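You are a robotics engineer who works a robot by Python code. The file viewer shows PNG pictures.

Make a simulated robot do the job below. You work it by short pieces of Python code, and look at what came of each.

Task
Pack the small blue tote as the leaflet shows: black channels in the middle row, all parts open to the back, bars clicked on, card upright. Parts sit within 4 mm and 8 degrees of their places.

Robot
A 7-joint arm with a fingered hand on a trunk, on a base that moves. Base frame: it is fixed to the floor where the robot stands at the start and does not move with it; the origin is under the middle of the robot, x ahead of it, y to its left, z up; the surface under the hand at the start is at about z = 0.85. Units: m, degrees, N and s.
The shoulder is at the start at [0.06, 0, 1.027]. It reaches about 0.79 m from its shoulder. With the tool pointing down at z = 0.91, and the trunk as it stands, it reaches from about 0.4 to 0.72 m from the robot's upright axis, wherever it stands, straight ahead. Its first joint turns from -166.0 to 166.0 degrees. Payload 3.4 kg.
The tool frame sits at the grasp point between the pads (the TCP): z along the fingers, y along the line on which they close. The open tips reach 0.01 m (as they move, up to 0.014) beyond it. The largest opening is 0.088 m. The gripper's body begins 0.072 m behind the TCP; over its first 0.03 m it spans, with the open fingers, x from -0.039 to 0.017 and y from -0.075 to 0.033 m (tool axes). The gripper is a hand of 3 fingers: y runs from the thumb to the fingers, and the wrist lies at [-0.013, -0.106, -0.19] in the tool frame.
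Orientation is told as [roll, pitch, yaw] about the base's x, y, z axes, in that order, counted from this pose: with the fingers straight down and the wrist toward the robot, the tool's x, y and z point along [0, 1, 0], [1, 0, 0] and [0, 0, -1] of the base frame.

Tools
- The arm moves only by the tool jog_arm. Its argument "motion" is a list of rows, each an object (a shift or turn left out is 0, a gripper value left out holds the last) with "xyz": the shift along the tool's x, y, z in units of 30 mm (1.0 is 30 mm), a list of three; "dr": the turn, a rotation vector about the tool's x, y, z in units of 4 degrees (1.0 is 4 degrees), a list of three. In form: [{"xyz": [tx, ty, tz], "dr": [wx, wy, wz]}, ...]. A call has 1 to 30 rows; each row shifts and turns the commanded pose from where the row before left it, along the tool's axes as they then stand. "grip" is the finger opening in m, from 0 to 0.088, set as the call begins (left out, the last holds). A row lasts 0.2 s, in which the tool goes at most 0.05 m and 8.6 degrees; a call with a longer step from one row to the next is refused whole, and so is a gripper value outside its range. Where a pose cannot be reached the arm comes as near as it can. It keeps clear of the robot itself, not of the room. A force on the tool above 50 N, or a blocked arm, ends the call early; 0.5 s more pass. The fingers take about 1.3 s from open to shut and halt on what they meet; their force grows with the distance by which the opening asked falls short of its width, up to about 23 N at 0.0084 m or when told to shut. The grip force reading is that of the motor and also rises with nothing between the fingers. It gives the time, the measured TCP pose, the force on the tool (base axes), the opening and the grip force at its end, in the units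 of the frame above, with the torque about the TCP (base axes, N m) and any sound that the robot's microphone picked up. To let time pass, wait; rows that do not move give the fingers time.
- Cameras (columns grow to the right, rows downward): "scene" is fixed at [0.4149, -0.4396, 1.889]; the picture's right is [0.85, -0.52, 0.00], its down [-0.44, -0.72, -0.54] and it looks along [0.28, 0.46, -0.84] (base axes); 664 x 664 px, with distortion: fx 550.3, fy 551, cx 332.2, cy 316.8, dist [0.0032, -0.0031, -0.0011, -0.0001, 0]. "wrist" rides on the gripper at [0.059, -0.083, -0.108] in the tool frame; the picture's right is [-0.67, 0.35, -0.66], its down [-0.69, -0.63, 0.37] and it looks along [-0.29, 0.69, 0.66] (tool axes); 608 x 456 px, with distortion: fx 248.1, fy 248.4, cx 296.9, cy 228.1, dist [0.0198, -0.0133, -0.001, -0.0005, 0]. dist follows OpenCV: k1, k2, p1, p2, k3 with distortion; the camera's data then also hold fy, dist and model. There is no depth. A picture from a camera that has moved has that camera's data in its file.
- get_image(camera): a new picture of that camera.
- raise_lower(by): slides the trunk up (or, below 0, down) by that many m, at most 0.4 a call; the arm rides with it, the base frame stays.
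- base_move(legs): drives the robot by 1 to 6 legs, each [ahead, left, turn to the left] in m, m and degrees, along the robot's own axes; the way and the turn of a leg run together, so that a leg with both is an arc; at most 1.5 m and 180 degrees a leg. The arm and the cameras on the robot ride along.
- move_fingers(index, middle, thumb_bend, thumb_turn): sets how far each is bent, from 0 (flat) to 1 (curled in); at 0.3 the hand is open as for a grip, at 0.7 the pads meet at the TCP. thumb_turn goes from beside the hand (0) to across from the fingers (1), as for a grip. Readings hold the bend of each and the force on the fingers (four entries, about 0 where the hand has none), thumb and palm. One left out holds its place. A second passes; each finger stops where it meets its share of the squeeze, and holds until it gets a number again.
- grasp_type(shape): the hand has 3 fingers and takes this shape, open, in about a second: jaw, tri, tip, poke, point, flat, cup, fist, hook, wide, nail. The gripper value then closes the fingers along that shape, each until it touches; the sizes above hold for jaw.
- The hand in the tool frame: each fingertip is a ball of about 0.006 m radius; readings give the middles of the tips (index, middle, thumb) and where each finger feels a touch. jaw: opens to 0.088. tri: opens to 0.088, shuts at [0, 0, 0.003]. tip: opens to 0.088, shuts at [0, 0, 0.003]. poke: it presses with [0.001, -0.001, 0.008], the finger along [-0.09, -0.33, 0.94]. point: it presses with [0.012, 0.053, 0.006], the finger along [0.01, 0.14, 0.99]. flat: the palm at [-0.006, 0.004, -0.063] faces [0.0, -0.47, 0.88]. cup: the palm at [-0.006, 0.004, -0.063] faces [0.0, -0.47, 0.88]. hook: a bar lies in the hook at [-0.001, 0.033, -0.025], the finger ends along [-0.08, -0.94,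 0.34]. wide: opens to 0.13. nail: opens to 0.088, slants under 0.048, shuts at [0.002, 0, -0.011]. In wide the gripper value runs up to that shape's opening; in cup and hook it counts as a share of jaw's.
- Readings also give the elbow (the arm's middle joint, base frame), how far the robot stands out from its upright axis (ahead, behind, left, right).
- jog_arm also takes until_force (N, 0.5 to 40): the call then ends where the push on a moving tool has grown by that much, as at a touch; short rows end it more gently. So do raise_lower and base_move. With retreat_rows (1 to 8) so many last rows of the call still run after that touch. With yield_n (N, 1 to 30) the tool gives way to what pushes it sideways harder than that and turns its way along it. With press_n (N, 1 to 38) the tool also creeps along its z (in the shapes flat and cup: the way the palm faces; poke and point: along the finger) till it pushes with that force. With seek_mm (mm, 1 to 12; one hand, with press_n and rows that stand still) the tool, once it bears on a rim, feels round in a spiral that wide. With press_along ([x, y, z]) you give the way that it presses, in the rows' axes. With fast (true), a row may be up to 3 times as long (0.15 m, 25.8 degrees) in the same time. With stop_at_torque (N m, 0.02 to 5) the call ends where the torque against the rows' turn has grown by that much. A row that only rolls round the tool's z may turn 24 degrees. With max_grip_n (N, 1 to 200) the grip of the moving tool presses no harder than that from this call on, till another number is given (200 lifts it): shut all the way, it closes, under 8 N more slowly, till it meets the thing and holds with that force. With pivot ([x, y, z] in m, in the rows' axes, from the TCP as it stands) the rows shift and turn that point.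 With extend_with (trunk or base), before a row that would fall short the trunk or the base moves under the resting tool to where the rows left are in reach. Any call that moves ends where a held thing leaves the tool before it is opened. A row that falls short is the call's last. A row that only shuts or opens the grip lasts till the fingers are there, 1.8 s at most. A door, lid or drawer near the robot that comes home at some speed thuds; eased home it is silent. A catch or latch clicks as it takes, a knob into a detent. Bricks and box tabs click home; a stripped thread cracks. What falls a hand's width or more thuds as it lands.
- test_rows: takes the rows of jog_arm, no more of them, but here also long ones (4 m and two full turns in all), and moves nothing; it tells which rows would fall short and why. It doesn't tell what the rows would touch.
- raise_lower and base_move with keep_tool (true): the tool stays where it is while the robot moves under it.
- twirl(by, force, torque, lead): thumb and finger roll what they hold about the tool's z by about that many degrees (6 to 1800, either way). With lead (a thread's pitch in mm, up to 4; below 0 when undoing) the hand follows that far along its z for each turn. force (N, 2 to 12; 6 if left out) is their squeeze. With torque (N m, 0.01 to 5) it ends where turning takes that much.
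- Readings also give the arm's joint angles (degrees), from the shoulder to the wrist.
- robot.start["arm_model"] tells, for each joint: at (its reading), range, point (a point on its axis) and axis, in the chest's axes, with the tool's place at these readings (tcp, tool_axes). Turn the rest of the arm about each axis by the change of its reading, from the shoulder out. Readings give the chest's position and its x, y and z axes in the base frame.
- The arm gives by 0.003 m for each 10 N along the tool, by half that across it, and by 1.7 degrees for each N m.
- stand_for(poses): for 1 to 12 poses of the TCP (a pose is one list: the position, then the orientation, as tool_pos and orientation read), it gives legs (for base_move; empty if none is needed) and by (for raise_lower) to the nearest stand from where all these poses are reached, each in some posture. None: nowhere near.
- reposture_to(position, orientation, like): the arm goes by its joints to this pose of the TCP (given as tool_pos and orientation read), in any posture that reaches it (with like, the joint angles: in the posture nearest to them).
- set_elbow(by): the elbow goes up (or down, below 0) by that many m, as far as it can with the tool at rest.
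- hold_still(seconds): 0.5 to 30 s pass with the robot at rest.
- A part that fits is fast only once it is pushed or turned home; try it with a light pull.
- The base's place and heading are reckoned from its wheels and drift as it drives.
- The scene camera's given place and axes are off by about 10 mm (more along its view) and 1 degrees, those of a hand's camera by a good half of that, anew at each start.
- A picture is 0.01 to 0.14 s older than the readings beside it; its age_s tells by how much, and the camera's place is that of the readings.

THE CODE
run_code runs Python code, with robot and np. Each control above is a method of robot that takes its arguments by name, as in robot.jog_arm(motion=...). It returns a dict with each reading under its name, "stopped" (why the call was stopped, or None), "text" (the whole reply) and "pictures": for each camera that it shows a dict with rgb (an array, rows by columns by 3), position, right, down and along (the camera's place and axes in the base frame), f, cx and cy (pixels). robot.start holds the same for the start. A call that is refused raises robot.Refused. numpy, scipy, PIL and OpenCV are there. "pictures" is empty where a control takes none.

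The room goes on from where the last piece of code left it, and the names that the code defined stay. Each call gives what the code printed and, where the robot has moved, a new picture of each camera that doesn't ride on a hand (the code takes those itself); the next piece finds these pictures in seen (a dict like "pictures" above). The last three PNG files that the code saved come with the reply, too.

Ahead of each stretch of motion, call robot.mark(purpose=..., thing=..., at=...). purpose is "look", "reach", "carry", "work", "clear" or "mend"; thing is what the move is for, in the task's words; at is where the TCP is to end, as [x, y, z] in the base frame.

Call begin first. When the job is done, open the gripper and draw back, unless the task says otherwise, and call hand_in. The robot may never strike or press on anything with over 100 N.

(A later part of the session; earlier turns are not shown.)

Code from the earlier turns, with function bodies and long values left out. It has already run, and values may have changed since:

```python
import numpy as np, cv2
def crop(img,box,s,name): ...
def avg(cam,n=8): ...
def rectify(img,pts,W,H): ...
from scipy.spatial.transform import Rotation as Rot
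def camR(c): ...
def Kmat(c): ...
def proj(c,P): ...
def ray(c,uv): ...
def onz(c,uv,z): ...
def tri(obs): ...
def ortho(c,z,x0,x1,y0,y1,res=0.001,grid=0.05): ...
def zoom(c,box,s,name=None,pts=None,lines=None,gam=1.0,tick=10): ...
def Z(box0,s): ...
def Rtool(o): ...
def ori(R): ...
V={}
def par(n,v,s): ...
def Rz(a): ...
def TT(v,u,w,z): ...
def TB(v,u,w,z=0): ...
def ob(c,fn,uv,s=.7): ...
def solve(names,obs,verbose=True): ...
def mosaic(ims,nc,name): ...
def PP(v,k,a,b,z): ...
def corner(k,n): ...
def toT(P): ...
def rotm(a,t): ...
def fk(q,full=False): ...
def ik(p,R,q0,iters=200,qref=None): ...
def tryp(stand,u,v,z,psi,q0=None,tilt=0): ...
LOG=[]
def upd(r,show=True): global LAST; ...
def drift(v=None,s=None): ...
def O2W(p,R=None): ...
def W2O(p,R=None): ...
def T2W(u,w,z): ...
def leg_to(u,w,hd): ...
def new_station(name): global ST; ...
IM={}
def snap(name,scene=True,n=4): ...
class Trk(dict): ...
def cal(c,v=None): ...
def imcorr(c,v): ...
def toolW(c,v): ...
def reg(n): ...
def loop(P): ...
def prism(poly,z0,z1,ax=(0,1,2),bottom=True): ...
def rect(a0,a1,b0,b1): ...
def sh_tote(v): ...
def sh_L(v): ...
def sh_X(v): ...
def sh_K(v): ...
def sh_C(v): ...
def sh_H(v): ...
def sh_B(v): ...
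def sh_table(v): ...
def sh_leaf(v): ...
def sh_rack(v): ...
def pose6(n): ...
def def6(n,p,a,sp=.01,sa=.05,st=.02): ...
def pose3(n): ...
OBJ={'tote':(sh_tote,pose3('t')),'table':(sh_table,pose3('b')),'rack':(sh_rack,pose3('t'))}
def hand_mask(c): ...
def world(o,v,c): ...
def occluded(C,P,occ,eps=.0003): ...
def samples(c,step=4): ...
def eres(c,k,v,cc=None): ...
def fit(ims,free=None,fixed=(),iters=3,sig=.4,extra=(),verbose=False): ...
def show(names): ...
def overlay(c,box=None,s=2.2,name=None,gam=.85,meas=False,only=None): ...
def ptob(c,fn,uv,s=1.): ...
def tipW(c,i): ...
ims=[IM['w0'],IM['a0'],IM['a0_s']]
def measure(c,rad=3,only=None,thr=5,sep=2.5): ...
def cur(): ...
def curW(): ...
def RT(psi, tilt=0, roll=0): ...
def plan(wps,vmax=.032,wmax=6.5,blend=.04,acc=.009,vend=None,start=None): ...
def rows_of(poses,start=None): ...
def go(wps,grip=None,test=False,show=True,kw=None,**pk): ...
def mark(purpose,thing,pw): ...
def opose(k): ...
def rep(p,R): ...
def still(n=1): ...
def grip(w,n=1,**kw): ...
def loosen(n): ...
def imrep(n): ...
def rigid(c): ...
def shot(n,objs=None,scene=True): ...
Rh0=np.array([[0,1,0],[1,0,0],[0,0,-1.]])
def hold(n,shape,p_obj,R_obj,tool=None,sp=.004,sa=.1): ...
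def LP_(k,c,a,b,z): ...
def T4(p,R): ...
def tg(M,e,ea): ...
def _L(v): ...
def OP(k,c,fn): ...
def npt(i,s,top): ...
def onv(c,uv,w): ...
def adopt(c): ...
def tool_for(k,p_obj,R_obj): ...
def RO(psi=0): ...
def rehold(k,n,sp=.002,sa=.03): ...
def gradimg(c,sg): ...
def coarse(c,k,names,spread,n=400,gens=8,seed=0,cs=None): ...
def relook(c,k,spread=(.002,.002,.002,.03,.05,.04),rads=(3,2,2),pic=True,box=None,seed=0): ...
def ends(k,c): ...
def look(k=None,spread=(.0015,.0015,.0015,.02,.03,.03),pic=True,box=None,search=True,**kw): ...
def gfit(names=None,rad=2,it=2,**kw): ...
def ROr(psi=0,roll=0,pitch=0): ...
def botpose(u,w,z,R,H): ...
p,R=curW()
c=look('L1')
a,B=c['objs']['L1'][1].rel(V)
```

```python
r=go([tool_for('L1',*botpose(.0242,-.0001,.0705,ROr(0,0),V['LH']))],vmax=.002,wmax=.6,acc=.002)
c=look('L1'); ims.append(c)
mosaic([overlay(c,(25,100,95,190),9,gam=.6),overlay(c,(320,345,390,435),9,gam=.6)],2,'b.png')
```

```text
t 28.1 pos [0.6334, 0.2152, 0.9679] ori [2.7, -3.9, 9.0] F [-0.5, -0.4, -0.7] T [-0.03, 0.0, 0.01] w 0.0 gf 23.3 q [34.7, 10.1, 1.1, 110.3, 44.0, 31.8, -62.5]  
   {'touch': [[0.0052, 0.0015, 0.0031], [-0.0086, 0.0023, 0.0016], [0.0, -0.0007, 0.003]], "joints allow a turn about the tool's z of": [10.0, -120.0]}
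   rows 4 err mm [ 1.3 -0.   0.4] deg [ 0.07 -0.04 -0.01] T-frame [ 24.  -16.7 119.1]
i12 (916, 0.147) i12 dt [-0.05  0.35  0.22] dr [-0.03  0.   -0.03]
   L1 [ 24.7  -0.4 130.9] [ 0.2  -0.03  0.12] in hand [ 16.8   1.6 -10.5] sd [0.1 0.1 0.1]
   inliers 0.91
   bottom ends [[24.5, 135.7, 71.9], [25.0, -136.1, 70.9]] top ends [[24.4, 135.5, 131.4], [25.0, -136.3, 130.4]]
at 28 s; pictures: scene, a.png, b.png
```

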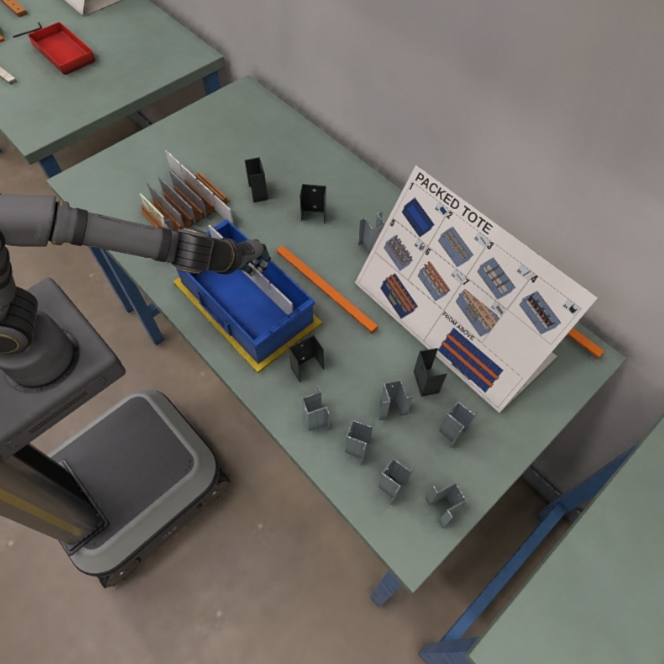

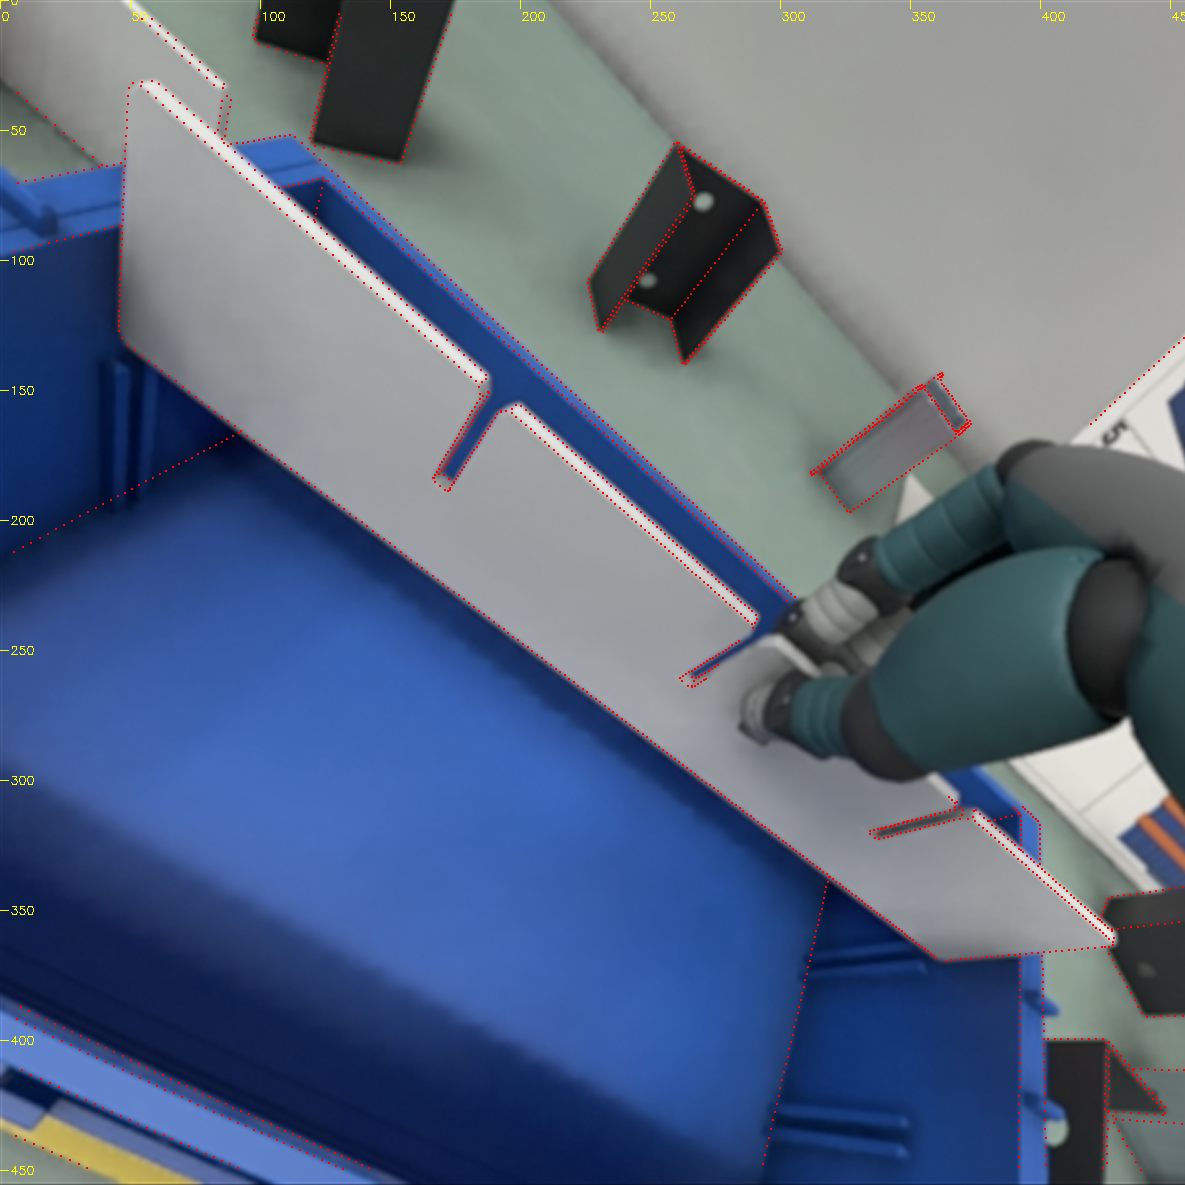

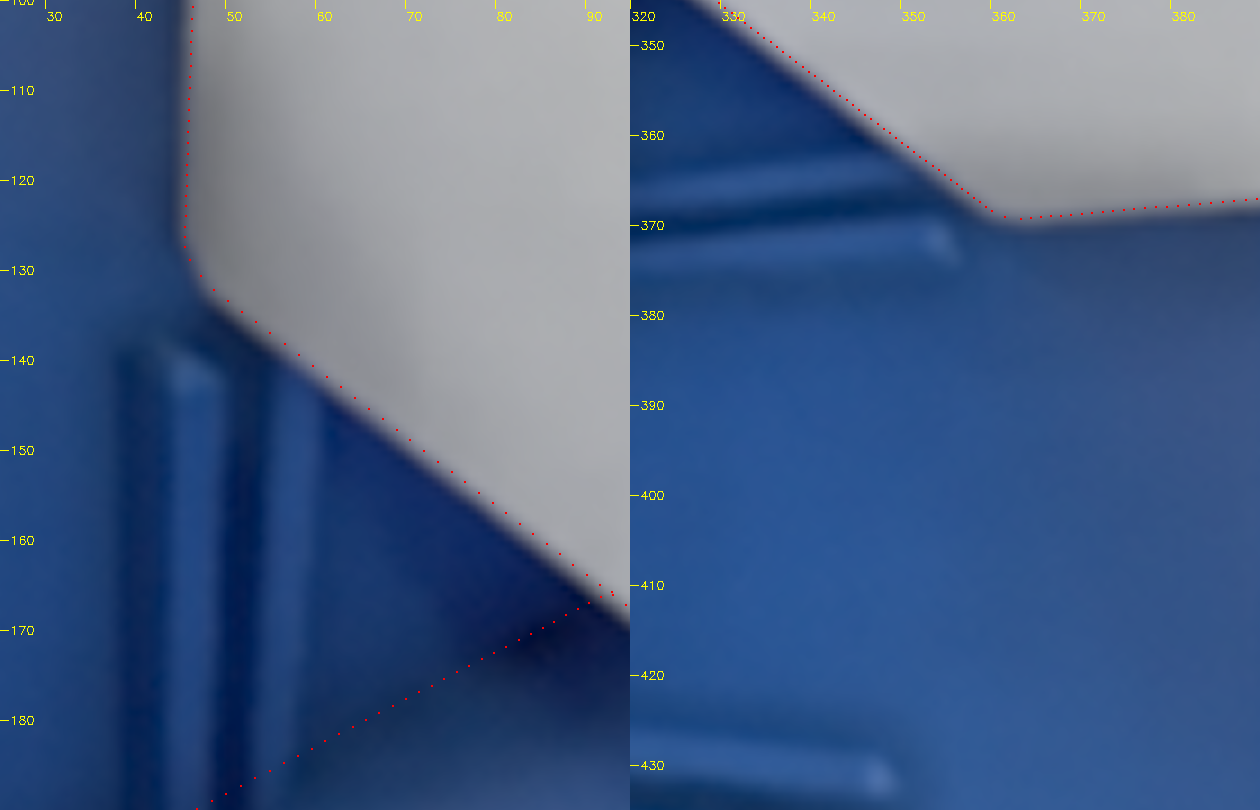

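```python
r=go([tool_for('L1',*botpose(.0244,-.0001,.055,ROr(0.05,0.1),V['LH']))],vmax=.003,wmax=.6,acc=.002,kw=dict(until_force=3))
c=look('L1'); ims.append(c)
mosaic([overlay(c,(25,100,95,190),9,gam=.6),overlay(c,(320,345,390,435),9,gam=.6)],2,'b.png')
```

```text
t 30.0 pos [0.6309, 0.2158, 0.9523] ori [2.8, -3.9, 9.0] F [-0.1, -0.1, -0.9] T [0.02, 0.0, -0.02] w 0.0 gf 23.3 q [35.4, 11.5, 1.9, 111.9, 47.2, 29.6, -66.4]  
   {'touch': [[0.0055, 0.0002, 0.0029], [-0.0081, 0.002, 0.002], [0.0014, -0.0011, 0.0031]], "joints allow a turn about the tool's z of": [10.0, -130.0]}
   rows 7 err mm [-1.4  0.6  0.3] deg [ 0.2  -0.05  0.18] T-frame [ 21.7 -15.6 103.5]
i13 (890, 0.151) i13 dt [ 0.56  0.04 -0.51] dr [-0.01  0.05 -0.11]
   L1 [ 23.9   0.7 114. ] [ 0.   -0.43  0.11] in hand [ 17.1   1.5 -10.3] sd [0.1 0.1 0.1]
   inliers 0.90
   bottom ends [[24.1, 136.6, 54.5], [24.6, -135.2, 54.5]] top ends [[23.7, 136.6, 114.0], [24.2, -135.2, 114.0]]
at 30 s; pictures: scene, a.png, b.png
```

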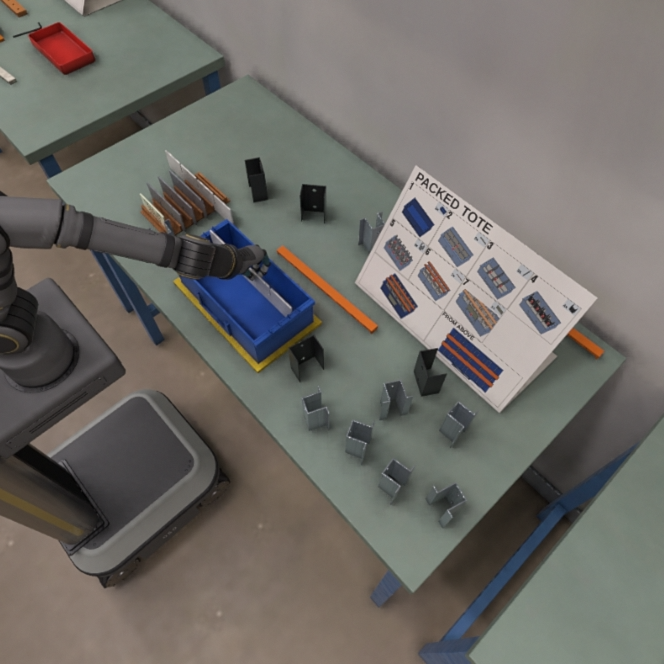

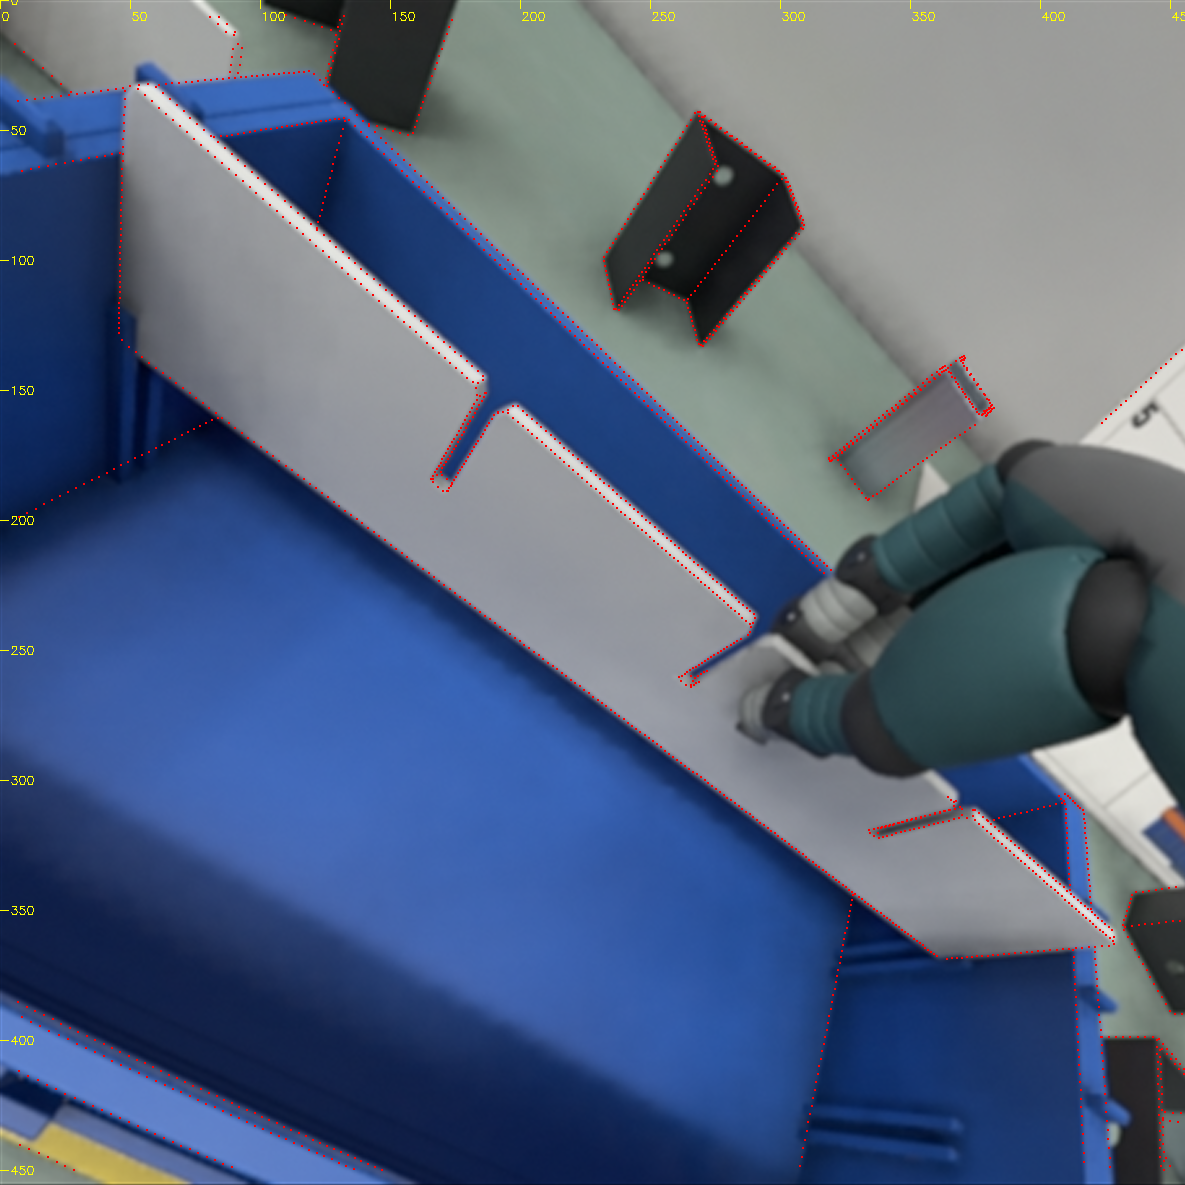

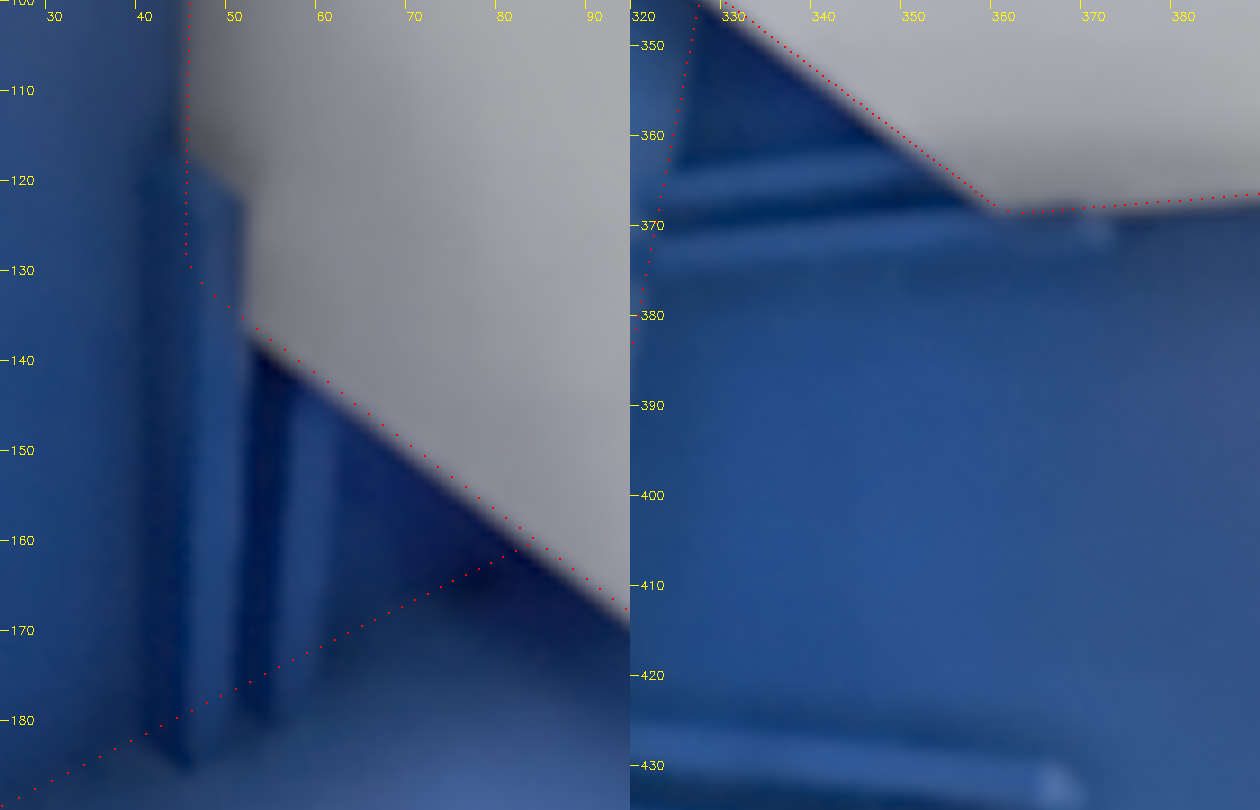

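```python
r=go([tool_for('L1',*botpose(.0247,-.0003,.002,ROr(0.05,0.0),V['LH']))],vmax=.0045,wmax=.6,acc=.002,kw=dict(until_force=5))
c=look('L1'); ims.append(c)
```

```text
t 33.4 pos [0.633, 0.2146, 0.9037] ori [2.3, -3.6, 8.8] F [0.1, 1.0, 0.7] T [-0.02, -0.01, 0.0] w 0.0 gf 23.6 q [38.7, 17.2, 5.6, 114.4, 57.3, 23.5, -78.9] STOP stopped in row 14: the force on the tool changed by as much as was asked; the commanded pose now lies on the row's line, as far along as the tool got
   {'touch': [[0.0061, 0.0023, 0.0029], [-0.0109, 0.0021, 0.0017], [0.0006, -0.0009, 0.003]], "joints allow a turn about the tool's z of": [20.0, -150.0], 'stopped in row 14': "the force on the tool changed by as much as was asked; the commanded pose now lies on the row's line, as far along as the tool got"}
   rows 14 err mm [ 0.4 -0.3  4.5] deg [-0.39 -0.24  0.02] T-frame [ 23.5 -17.2  54.9]
i14 (638, 0.15) i14 dt [ 0.18  0.72 -0.15] dr [ 0.05 -0.03  0.02]
   L1 [24.4 -0.6 65.3] [ 0.2  -0.33  0.18] in hand [ 17.2   1.9 -10.6] sd [0.1 0.1 0.1]
   inliers 0.83
   bottom ends [[24.3, 135.6, 6.2], [25.2, -136.3, 5.3]] top ends [[24.0, 135.3, 65.7], [24.8, -136.5, 64.8]]
at 33 s; pictures: scene, a.png
```

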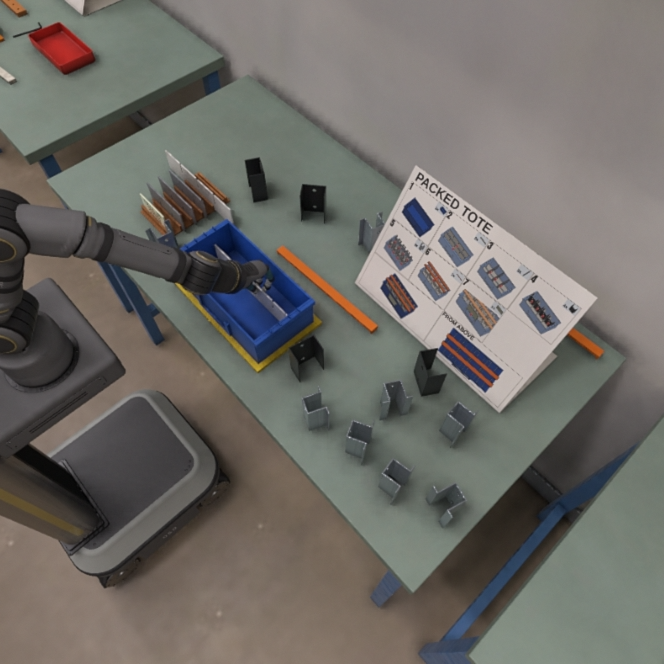

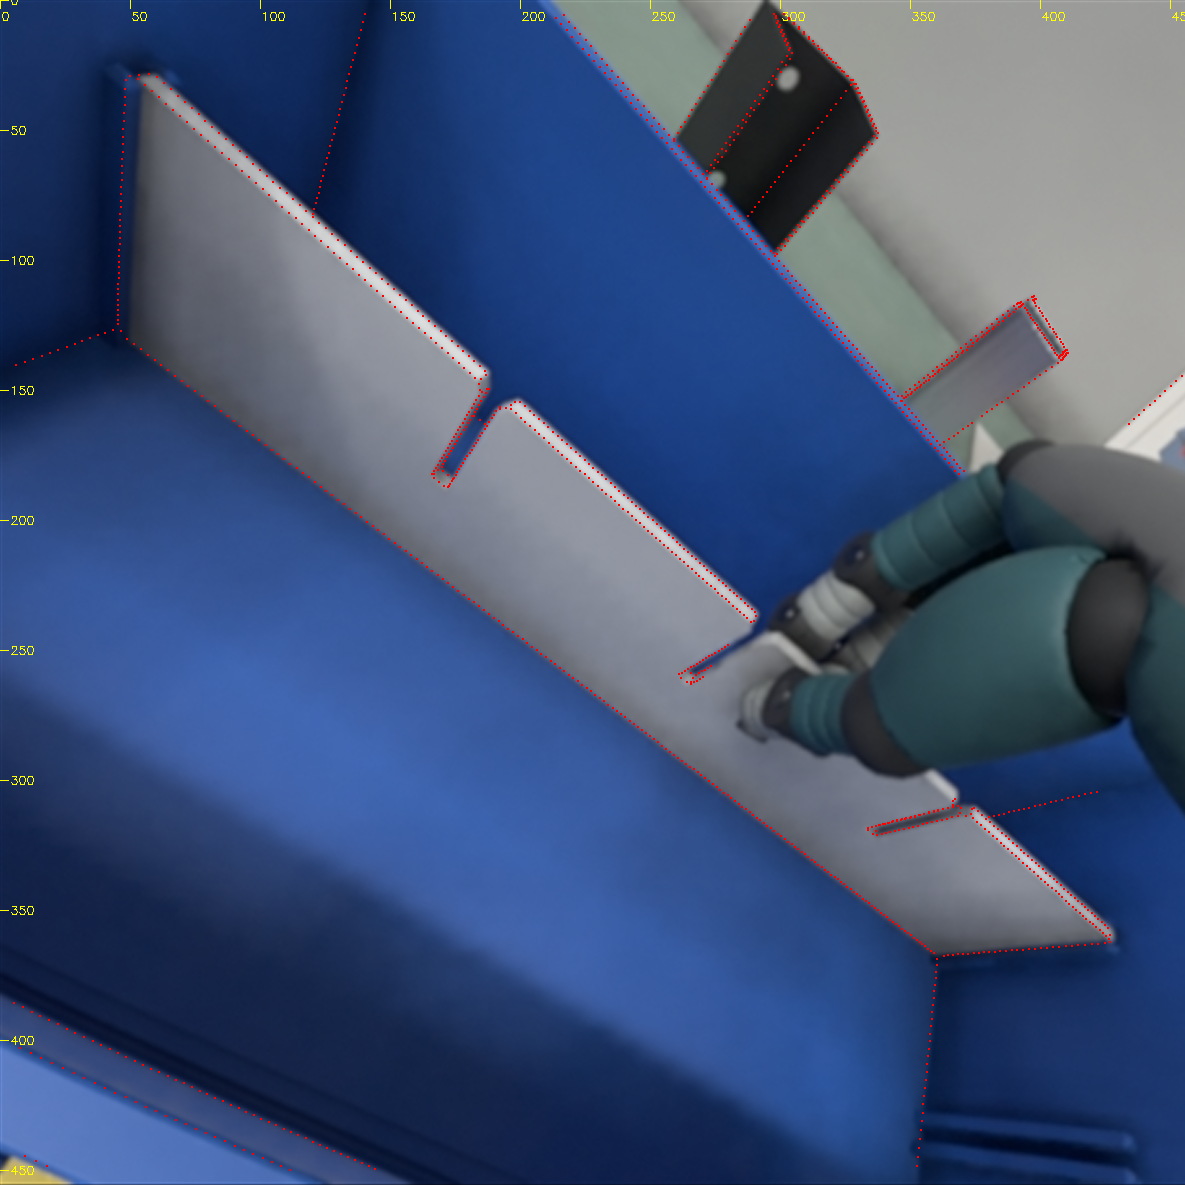

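```python
def settle(k,name,p=None,R=None):
    if p is None: p,R=OBJ[k][1](V,None)
    yaw=np.arctan2(R[1,0],R[0,0]); OBJ[k]=(OBJ[k][0],def6(name,p,yaw,sp=.002,sa=.03,st=.01))
HL=IM['i4']['objs']['L1'][1].rel(V)
settle('L1','L1p',T2W(.0245,-.0005,.0645),RO())
p,R=curW()
mark('clear','long divider',p+[0,0,.08])
r=grip(.012)
po,Ro=opose('L2'); g=po+Ro@[0.0003,-.016,-.011]; pre=g+[0,0,.03]
r=go([(p+[0,0,.03],R)],vmax=.012,acc=.006,vend=.012,show=False)
mark('reach','long divider',g)
r=go([(p+[0,0,.10],RT(0)),(g+[0,0,.1],RT(0)),(pre,RT(0))],blend=.05)
c=look(); ims.append(c)
print('L2',*rep(*opose('L2')),'tool',*rep(*curW()))
```

```text
t 34.5 pos [0.6329, 0.2146, 0.9034] ori [2.4, -3.5, 8.7] F [-0.2, -0.2, -1.2] T [0.03, 0.0, 0.01] w 0.0111 gf 0.0 q [38.7, 17.2, 5.6, 114.4, 57.4, 23.5, -79.0]  
   {'mean force': [-0.14, 0.11, 0.57], "joints allow a turn about the tool's z of": [20.0, -150.0]}
   tips [[0.0063, 0.0123, 0.0026], [-0.0107, 0.0123, 0.0024], [-0.0002, -0.0123, 0.0038]] [0.0, 0.0, 0.0, 0.0, 0.1, 0.1]
t 40.0 pos [0.6581, 0.5563, 0.9323] ori [0.1, 0.3, 10.9] F [-0.3, -1.3, 0.0] T [-0.01, -0.02, 0.01] w 0.0112 gf 0.0 q [-16.6, 25.7, 1.2, 93.8, -25.0, 27.2, 37.3]  
   {"joints allow a turn about the tool's z of": [90.0, -110.0]}
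   rows 19 err mm [ 0.1 -1.5  0.1] deg [ 0.04  0.31 -0.05] T-frame [113.1 313.5  83.5]
i15 (825, 0.223) i15 dt [-0.01  0.58  0.78] dr [ 0.12 -0.11 -0.03]
L2 [112.9 331.   64.4] [ 0.06 -0.21  0.04] tool [112.9 313.2  83.8] [-179.84   -0.23   89.96]
at 40 s; pictures: scene, a.png
```

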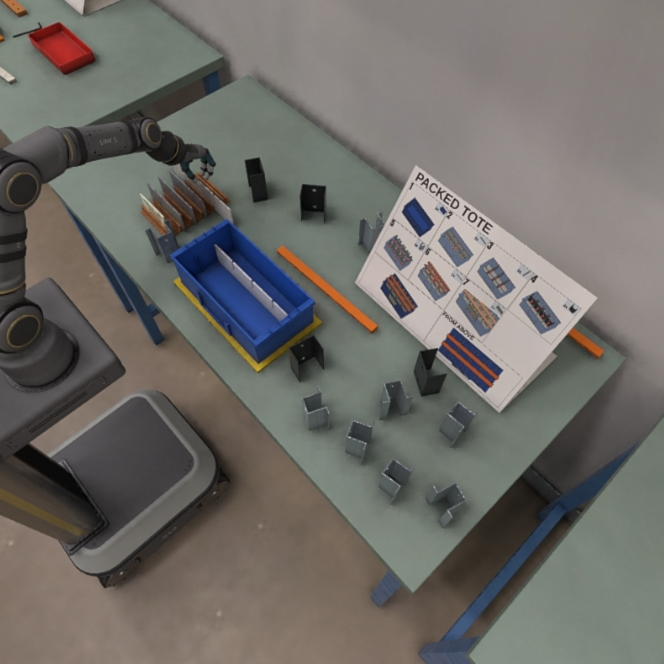

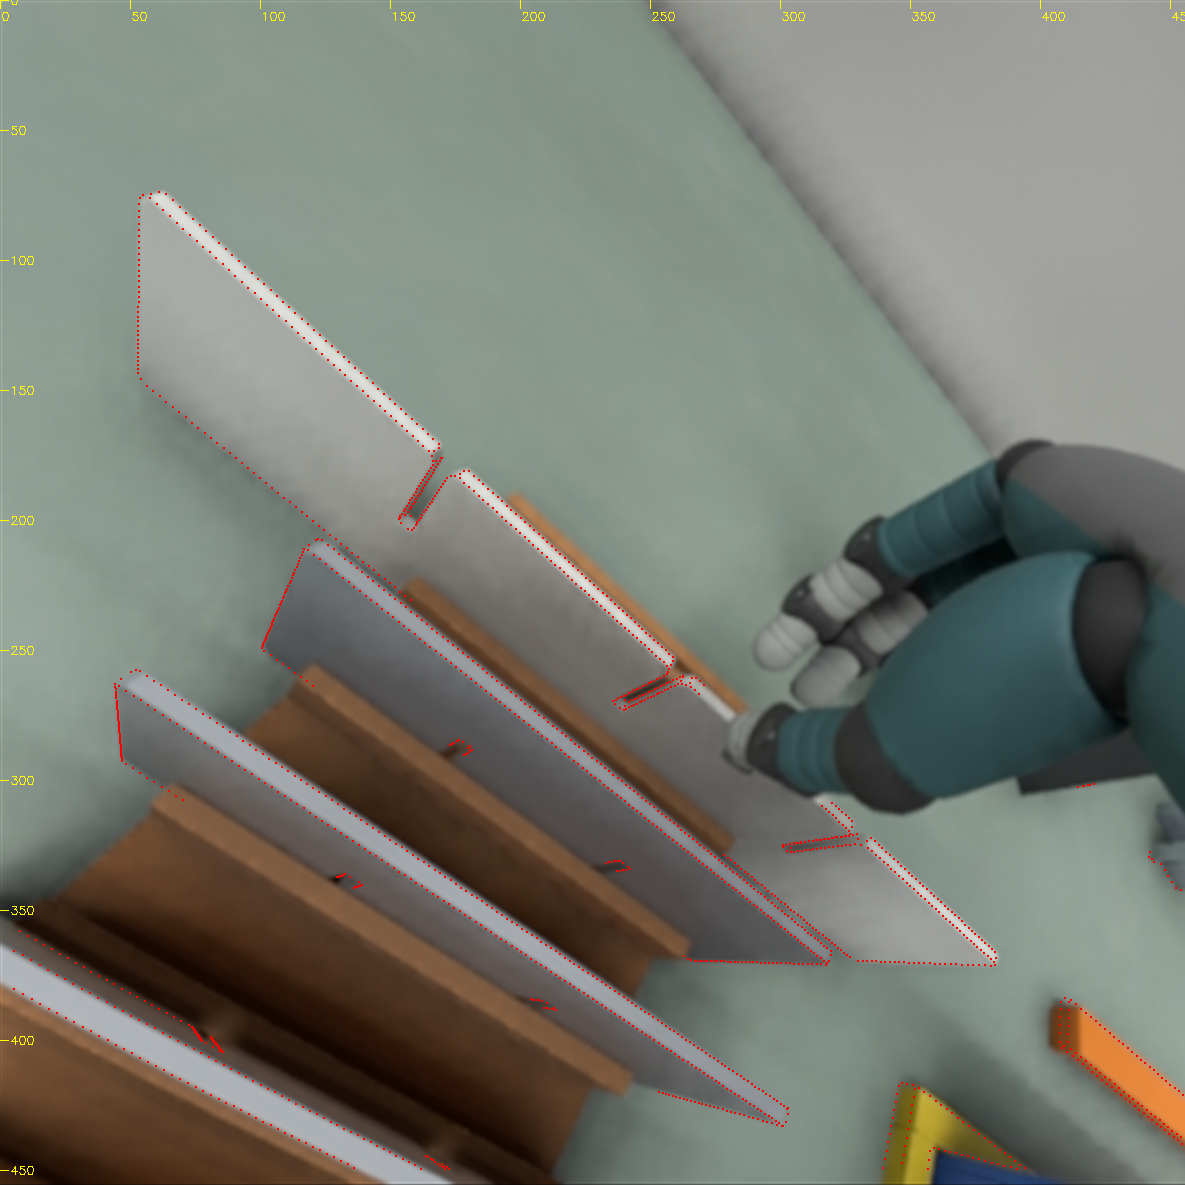

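```python
def sethold(k,n,rel):
    p,R=curW(); OBJ[k]=hold(n,OBJ[k][0],p+R@rel[0],R@rel[1])
def relocate(c,k,rads=(3,2,2)):
    p,R=opose(k); nm=k+'_'+c['nm']; settle(k,nm,p,R); c['objs'][k]=OBJ[k]; s=IM[c['nm']+'_s']; s['objs'][k]=OBJ[k]
    for rad in rads:
        measure(c,rad); o=fit([c],free=lambda m:m.startswith(nm) or m.startswith(c['nm']+'.'))
    adopt(c); print(o,k,*rep(*opose(k)),'tool',*rep(*curW()))
relocate(c,'L2')
po,Ro=opose('L2'); g=po+Ro@[0.0003,-.016,-.011]
r=go([(g,RT(0))],vmax=.012,acc=.005)
r=grip(0)
sethold('L2','hL2',HL)
p,R=curW(); pa,Ra=tool_for('L2',*botpose(-.0243,0,.110,RO(),V['LH']))
mark('carry','long divider',pa-[0,0,.105])
r=go([(p+[0,0,.04],R)],vmax=.012,acc=.005,vend=.012,show=False)
r=go([(p+[0,0,.135],R),(pa+[0,0,.028],Ra),(pa,Ra)],blend=.05,acc=.007)
c=look('L2'); ims.append(c)
```

```text
(823, 0.159) L2 [112.8 330.8  63.9] [-0.04 -0.06  0.03] tool [113.  313.2  83.3] [-179.75   -0.16   89.97]
t 41.3 pos [0.6581, 0.5595, 0.9028] ori [-0.2, -0.2, 11.4] F [0.1, -0.7, 0.3] T [0.0, 0.0, 0.01] w 0.0112 gf 0.1 q [-19.1, 28.6, -1.5, 95.6, -27.7, 22.6, 40.8]  
   {"joints allow a turn about the tool's z of": [90.0, -110.0]}
   rows 5 err mm [0.2 1.9 1.1] deg [-0.16 -0.23  0.45] T-frame [113.7 316.6  54. ]
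t 42.3 pos [0.6581, 0.5595, 0.9026] ori [-0.2, -0.2, 11.4] F [0.4, 0.2, -0.6] T [-0.01, 0.06, 0.03] w 0.0003 gf 23.5 q [-19.1, 28.6, -1.5, 95.6, -27.7, 22.6, 40.9]  
   {'mean force': [-0.08, -0.08, 0.1], 'touch': [[0.0044, 0.0018, 0.0027], [-0.0089, 0.0017, 0.003], [-0.001, -0.0006, 0.0019]], "joints allow a turn about the tool's z of": [90.0, -110.0]}
   tips [[0.0036, 0.0052, 0.0036], [-0.009, 0.0056, 0.0032], [-0.0004, -0.0046, 0.0023]] [12.3, 6.6, 0.0, 0.0, 19.0, 0.0]
t 48.6 pos [0.5836, 0.2056, 1.0054] ori [2.0, -3.9, 11.0] F [0.7, -0.1, -0.4] T [-0.05, 0.0, 0.01] w 0.0003 gf 22.7 q [17.1, -1.2, -21.5, 115.9, 41.1, 39.4, -63.6]  
   {'touch': [[0.0035, 0.0022, 0.0034], [-0.0068, 0.0017, 0.0031], [-0.0005, -0.0009, 0.0017]], "joints allow a turn about the tool's z of": [20.0, -120.0]}
   rows 20 err mm [-0.5 -0.4 -1.5] deg [-0.16  0.42 -0.03] T-frame [-26.7 -16.7 156.6]
i16 (1146, 0.285) i16 dt [-0.44  0.46  0.76] dr [ 0.06 -0.04 -0.09]
   L2 [-24.3  -1.5 169.1] [0.47 1.71 0.02] in hand [ 15.2   3.5 -10.6] sd [0.1 0.1 0.1]
   inliers 0.20
score 0.794
i16 (1274, 0.171) L2 [-25.1  -1.5 169.2] [ 0.43  0.02 -1.6 ] in hand [ 15.3   2.8 -10.7]
i16 dt [-0.44  0.46  0.78] dr [ 0.06 -0.03 -0.09]
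   bottom ends [[-21.3, 134.8, 110.8], [-28.9, -136.9, 108.7]] top ends [[-21.3, 134.4, 170.2], [-28.9, -137.4, 168.2]]
at 49 s; pictures: scene, a.png
```

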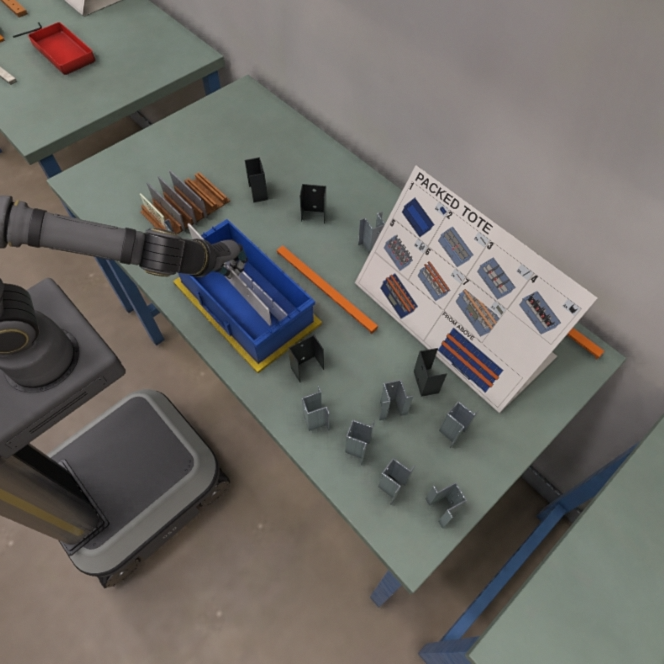

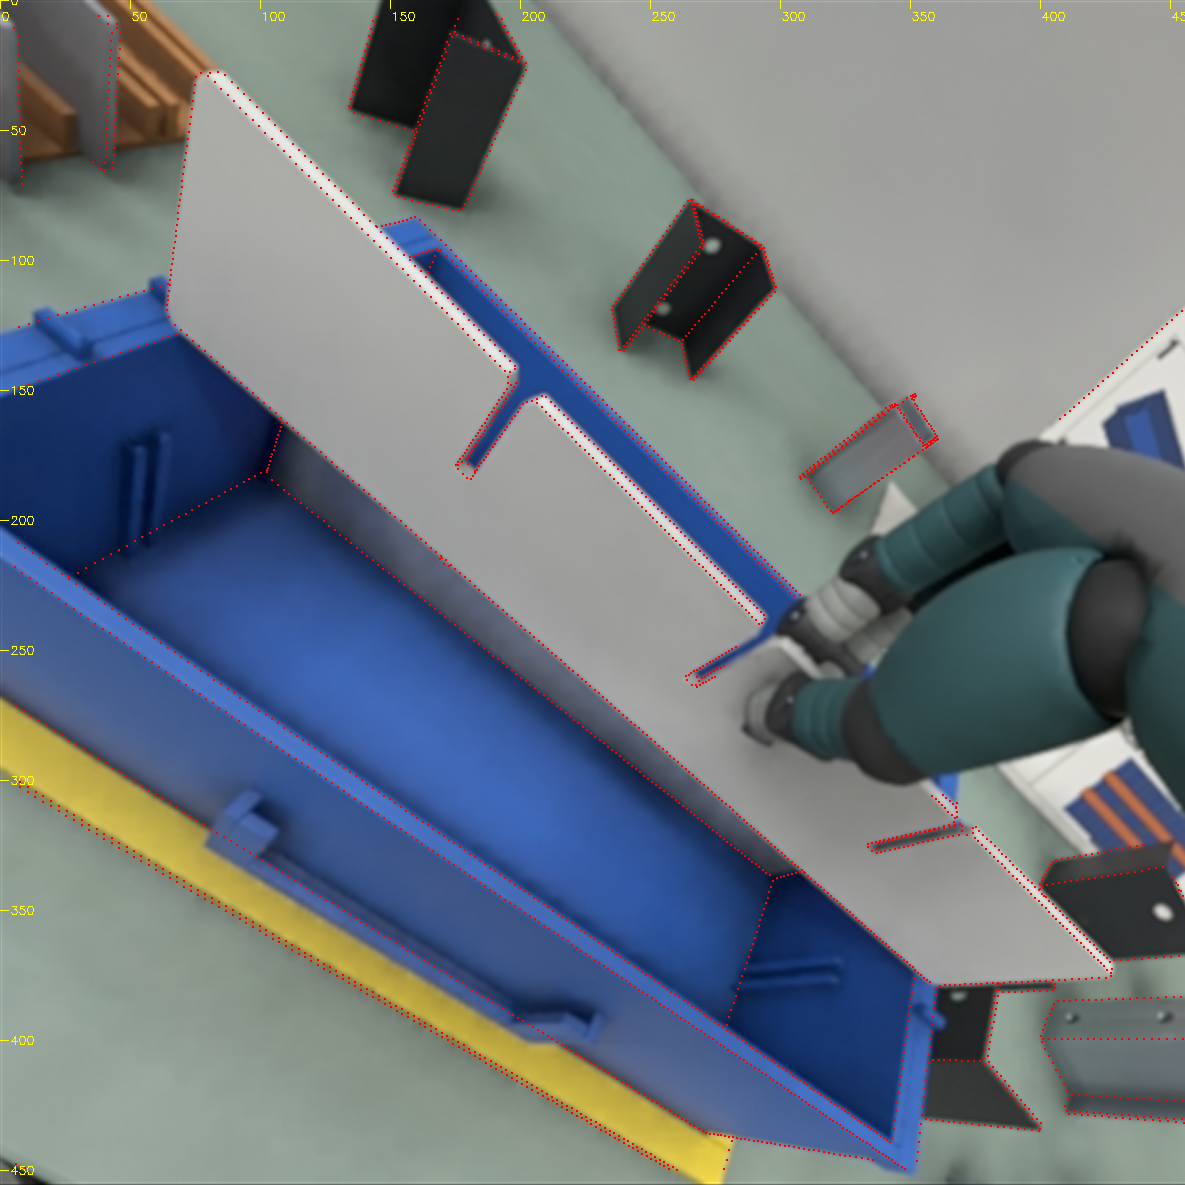

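```python
def bots(k,c=None):
    p,R=OBJ[k][1](V,c); L,H=(V['LL'],V['LH']) if k[0]=='L' else (V['XL'],V['XH']) if k[0]=='X' else (V['KL'],V['KH'])
    return toT([p+R@[0,s*L/2,-H] for s in (1,-1)])
r=go([tool_for('L2',*botpose(-.0243,0,.102,RO(),V['LH']))],vmax=.003,wmax=.6,acc=.002)
c=look('L2'); ims.append(c)
b=bots('L2',c)
if abs(b[:,1].mean())<.0008:
    r=go([tool_for('L2',*botpose(-.0243,-.0001,.087,RO(),V['LH']))],vmax=.003,wmax=.6,acc=.002,kw=dict(until_force=3))
    c=look('L2'); ims.append(c)
```

```text
t 50.0 pos [0.5825, 0.2072, 0.9981] ori [1.7, -4.3, 12.5] F [-0.3, 0.0, -0.4] T [-0.01, -0.02, -0.02] w 0.0003 gf 22.2 q [17.2, -0.3, -21.7, 116.8, 44.1, 39.1, -68.3]  
   {'touch': [[0.0046, 0.0011, 0.0034], [-0.0086, 0.0025, 0.0034], [-0.0009, -0.0017, 0.0016]], "joints allow a turn about the tool's z of": [20.0, -130.0]}
   rows 4 err mm [-1.6 -0.2 -0.9] deg [ 0.21 -0.34  0.07] T-frame [-27.5 -14.9 149.3]
i17 (978, 0.267) i17 dt [ 0.29 -0.44 -0.02] dr [-0.03 -0.07 -0.  ]
   L2 [-25.6   0.3 161. ] [ 0.02 -0.67 -0.62] in hand [ 16.4   2.3 -10.8] sd [0.1 0.2 0.2]
   inliers 0.08
score 0.766
i17 (1260, 0.163) L2 [-26.3  -1.9 160.8] [1.17 2.34 7.55] in hand [ 14.2   1.5 -10.8]
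i17 dt [ 0.26 -0.42 -0.01] dr [-0.04 -0.07 -0.  ]
   bottom ends [[-46.6, 133.7, 104.2], [-11.1, -135.8, 98.6]] top ends [[-44.1, 132.8, 163.6], [-8.6, -136.7, 158.1]]
at 50 s; pictures: scene, a.png
```

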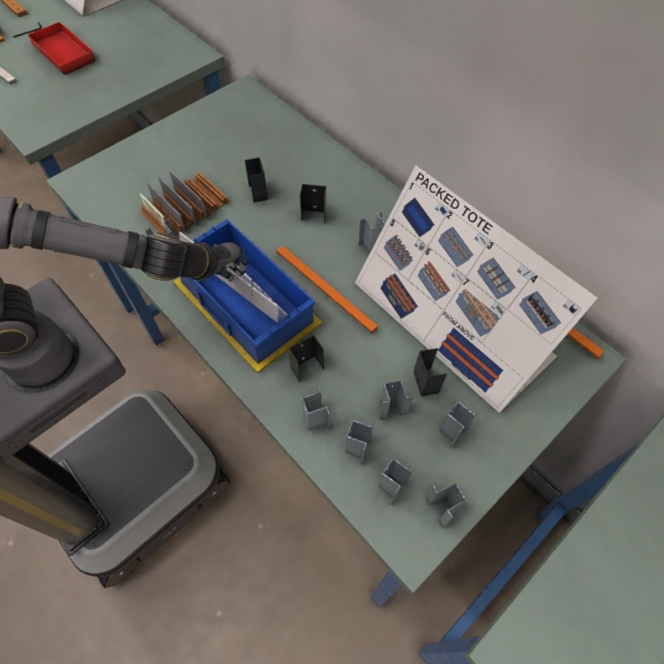

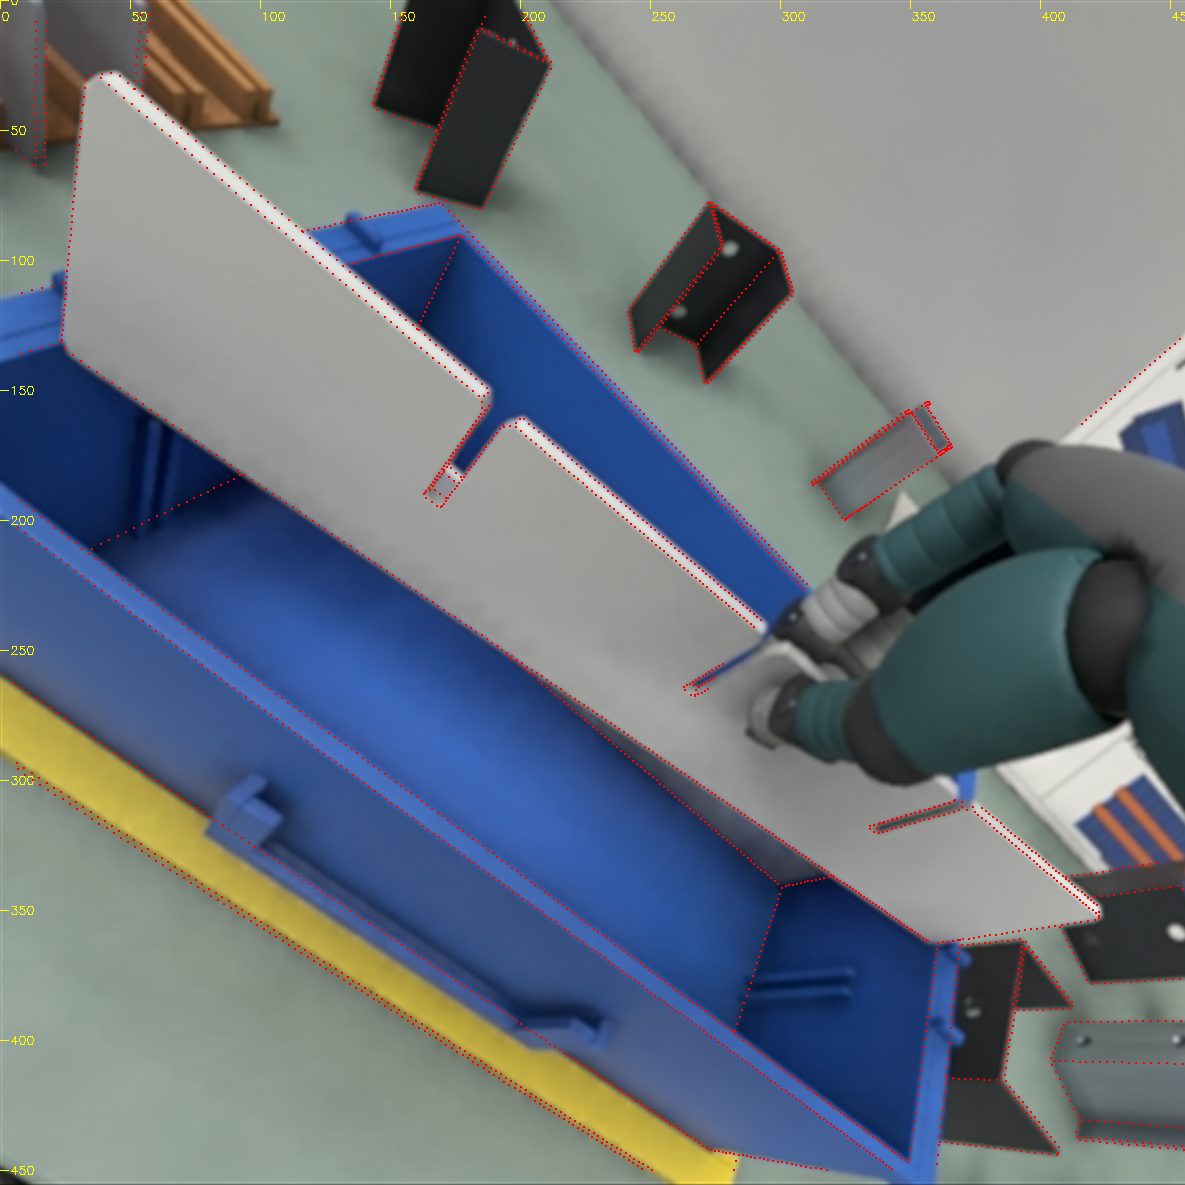

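```python
for l in LOG[-6:]: print(l['time_s'],l['bend'],l['finger forces'],l['grip_force'],l['gripper_width'],(np.array(l['fingertips'])*1000).round(1).tolist(),(np.array(l.get('touch',[0]))*1000).round(1).tolist())
for n in ('i16','i17'):
    c=IM[n]; a,B=c['objs']['L2'][1].rel(V); print(n,Rot.from_matrix(Rh0.T@B).as_euler('xyz',degrees=True).round(2),(a*1000).round(1))
mosaic([zoom(cal(IM[n]),(260,200,380,310),6,gam=.8) for n in ('i9','i10','i16','i17')],2,'a.png')
mosaic([overlay(IM[n+'_s'],(170,215,310,345),5.5,gam=.8,only=['L2']) for n in ('i16','i17')],2,'b.png')
```

```text
40.0 [0.65, 0.65, 0.65, 1.0] [0.0, 0.1, 0.0, 0.0, 0.1, 0.1] 0.0 0.0112 [[5.0, 11.8, 2.9], [-9.3, 11.8, 2.8], [-0.2, -12.3, 3.8]] [[6.1, 2.3, 2.9], [-10.9, 2.1, 1.7], [0.6, -0.9, 3.0]]
41.3 [0.65, 0.65, 0.65, 1.0] [0.1, 0.0, 0.0, 0.0, 0.1, 0.0] 0.1 0.0112 [[5.0, 11.8, 2.9], [-9.3, 11.8, 2.8], [-0.2, -12.3, 3.8]] [[6.1, 2.3, 2.9], [-10.9, 2.1, 1.7], [0.6, -0.9, 3.0]]
42.3 [0.7, 0.7, 0.7, 1.0] [12.3, 6.6, 0.0, 0.0, 19.0, 0.0] 23.5 0.0003 [[3.6, 5.2, 3.6], [-9.0, 5.6, 3.2], [-0.4, -4.6, 2.3]] [[4.4, 1.8, 2.7], [-8.9, 1.7, 3.0], [-1.0, -0.6, 1.9]]
44.1 [0.7, 0.71, 0.71, 1.0] [14.3, 7.7, 0.0, 0.0, 21.9, 0.0] 23.1 0.0003 [[3.6, 5.2, 3.6], [-11.8, 3.5, 3.2], [-0.4, -5.7, 2.0]] [[4.8, 1.8, 2.4], [-10.5, 1.0, 3.3], [-0.7, -0.4, 1.7]]
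48.6 [0.71, 0.71, 0.72, 1.0] [12.6, 10.7, 0.0, 0.0, 23.2, 0.0] 22.7 0.0003 [[3.6, 5.2, 3.6], [-7.2, 5.4, 3.4], [-1.0, -5.3, 1.5]] [[3.5, 2.2, 3.4], [-6.8, 1.7, 3.1], [-0.5, -0.9, 1.7]]
50.0 [0.71, 0.7, 0.71, 1.0] [12.2, 9.6, 0.0, 0.0, 21.7, 0.1] 22.2 0.0003 [[5.0, 3.6, 2.5], [-9.1, 6.1, 3.7], [-1.6, -5.2, 1.9]] [[4.6, 1.1, 3.4], [-8.6, 2.5, 3.4], [-0.9, -1.7, 1.6]]
i16 [-1.67  3.88 -1.6 ] [ 15.3   2.8 -10.7]
i17 [-0.05  6.82  5.91] [ 14.2   1.5 -10.8]
at 50 s; pictures: a.png, b.png
```

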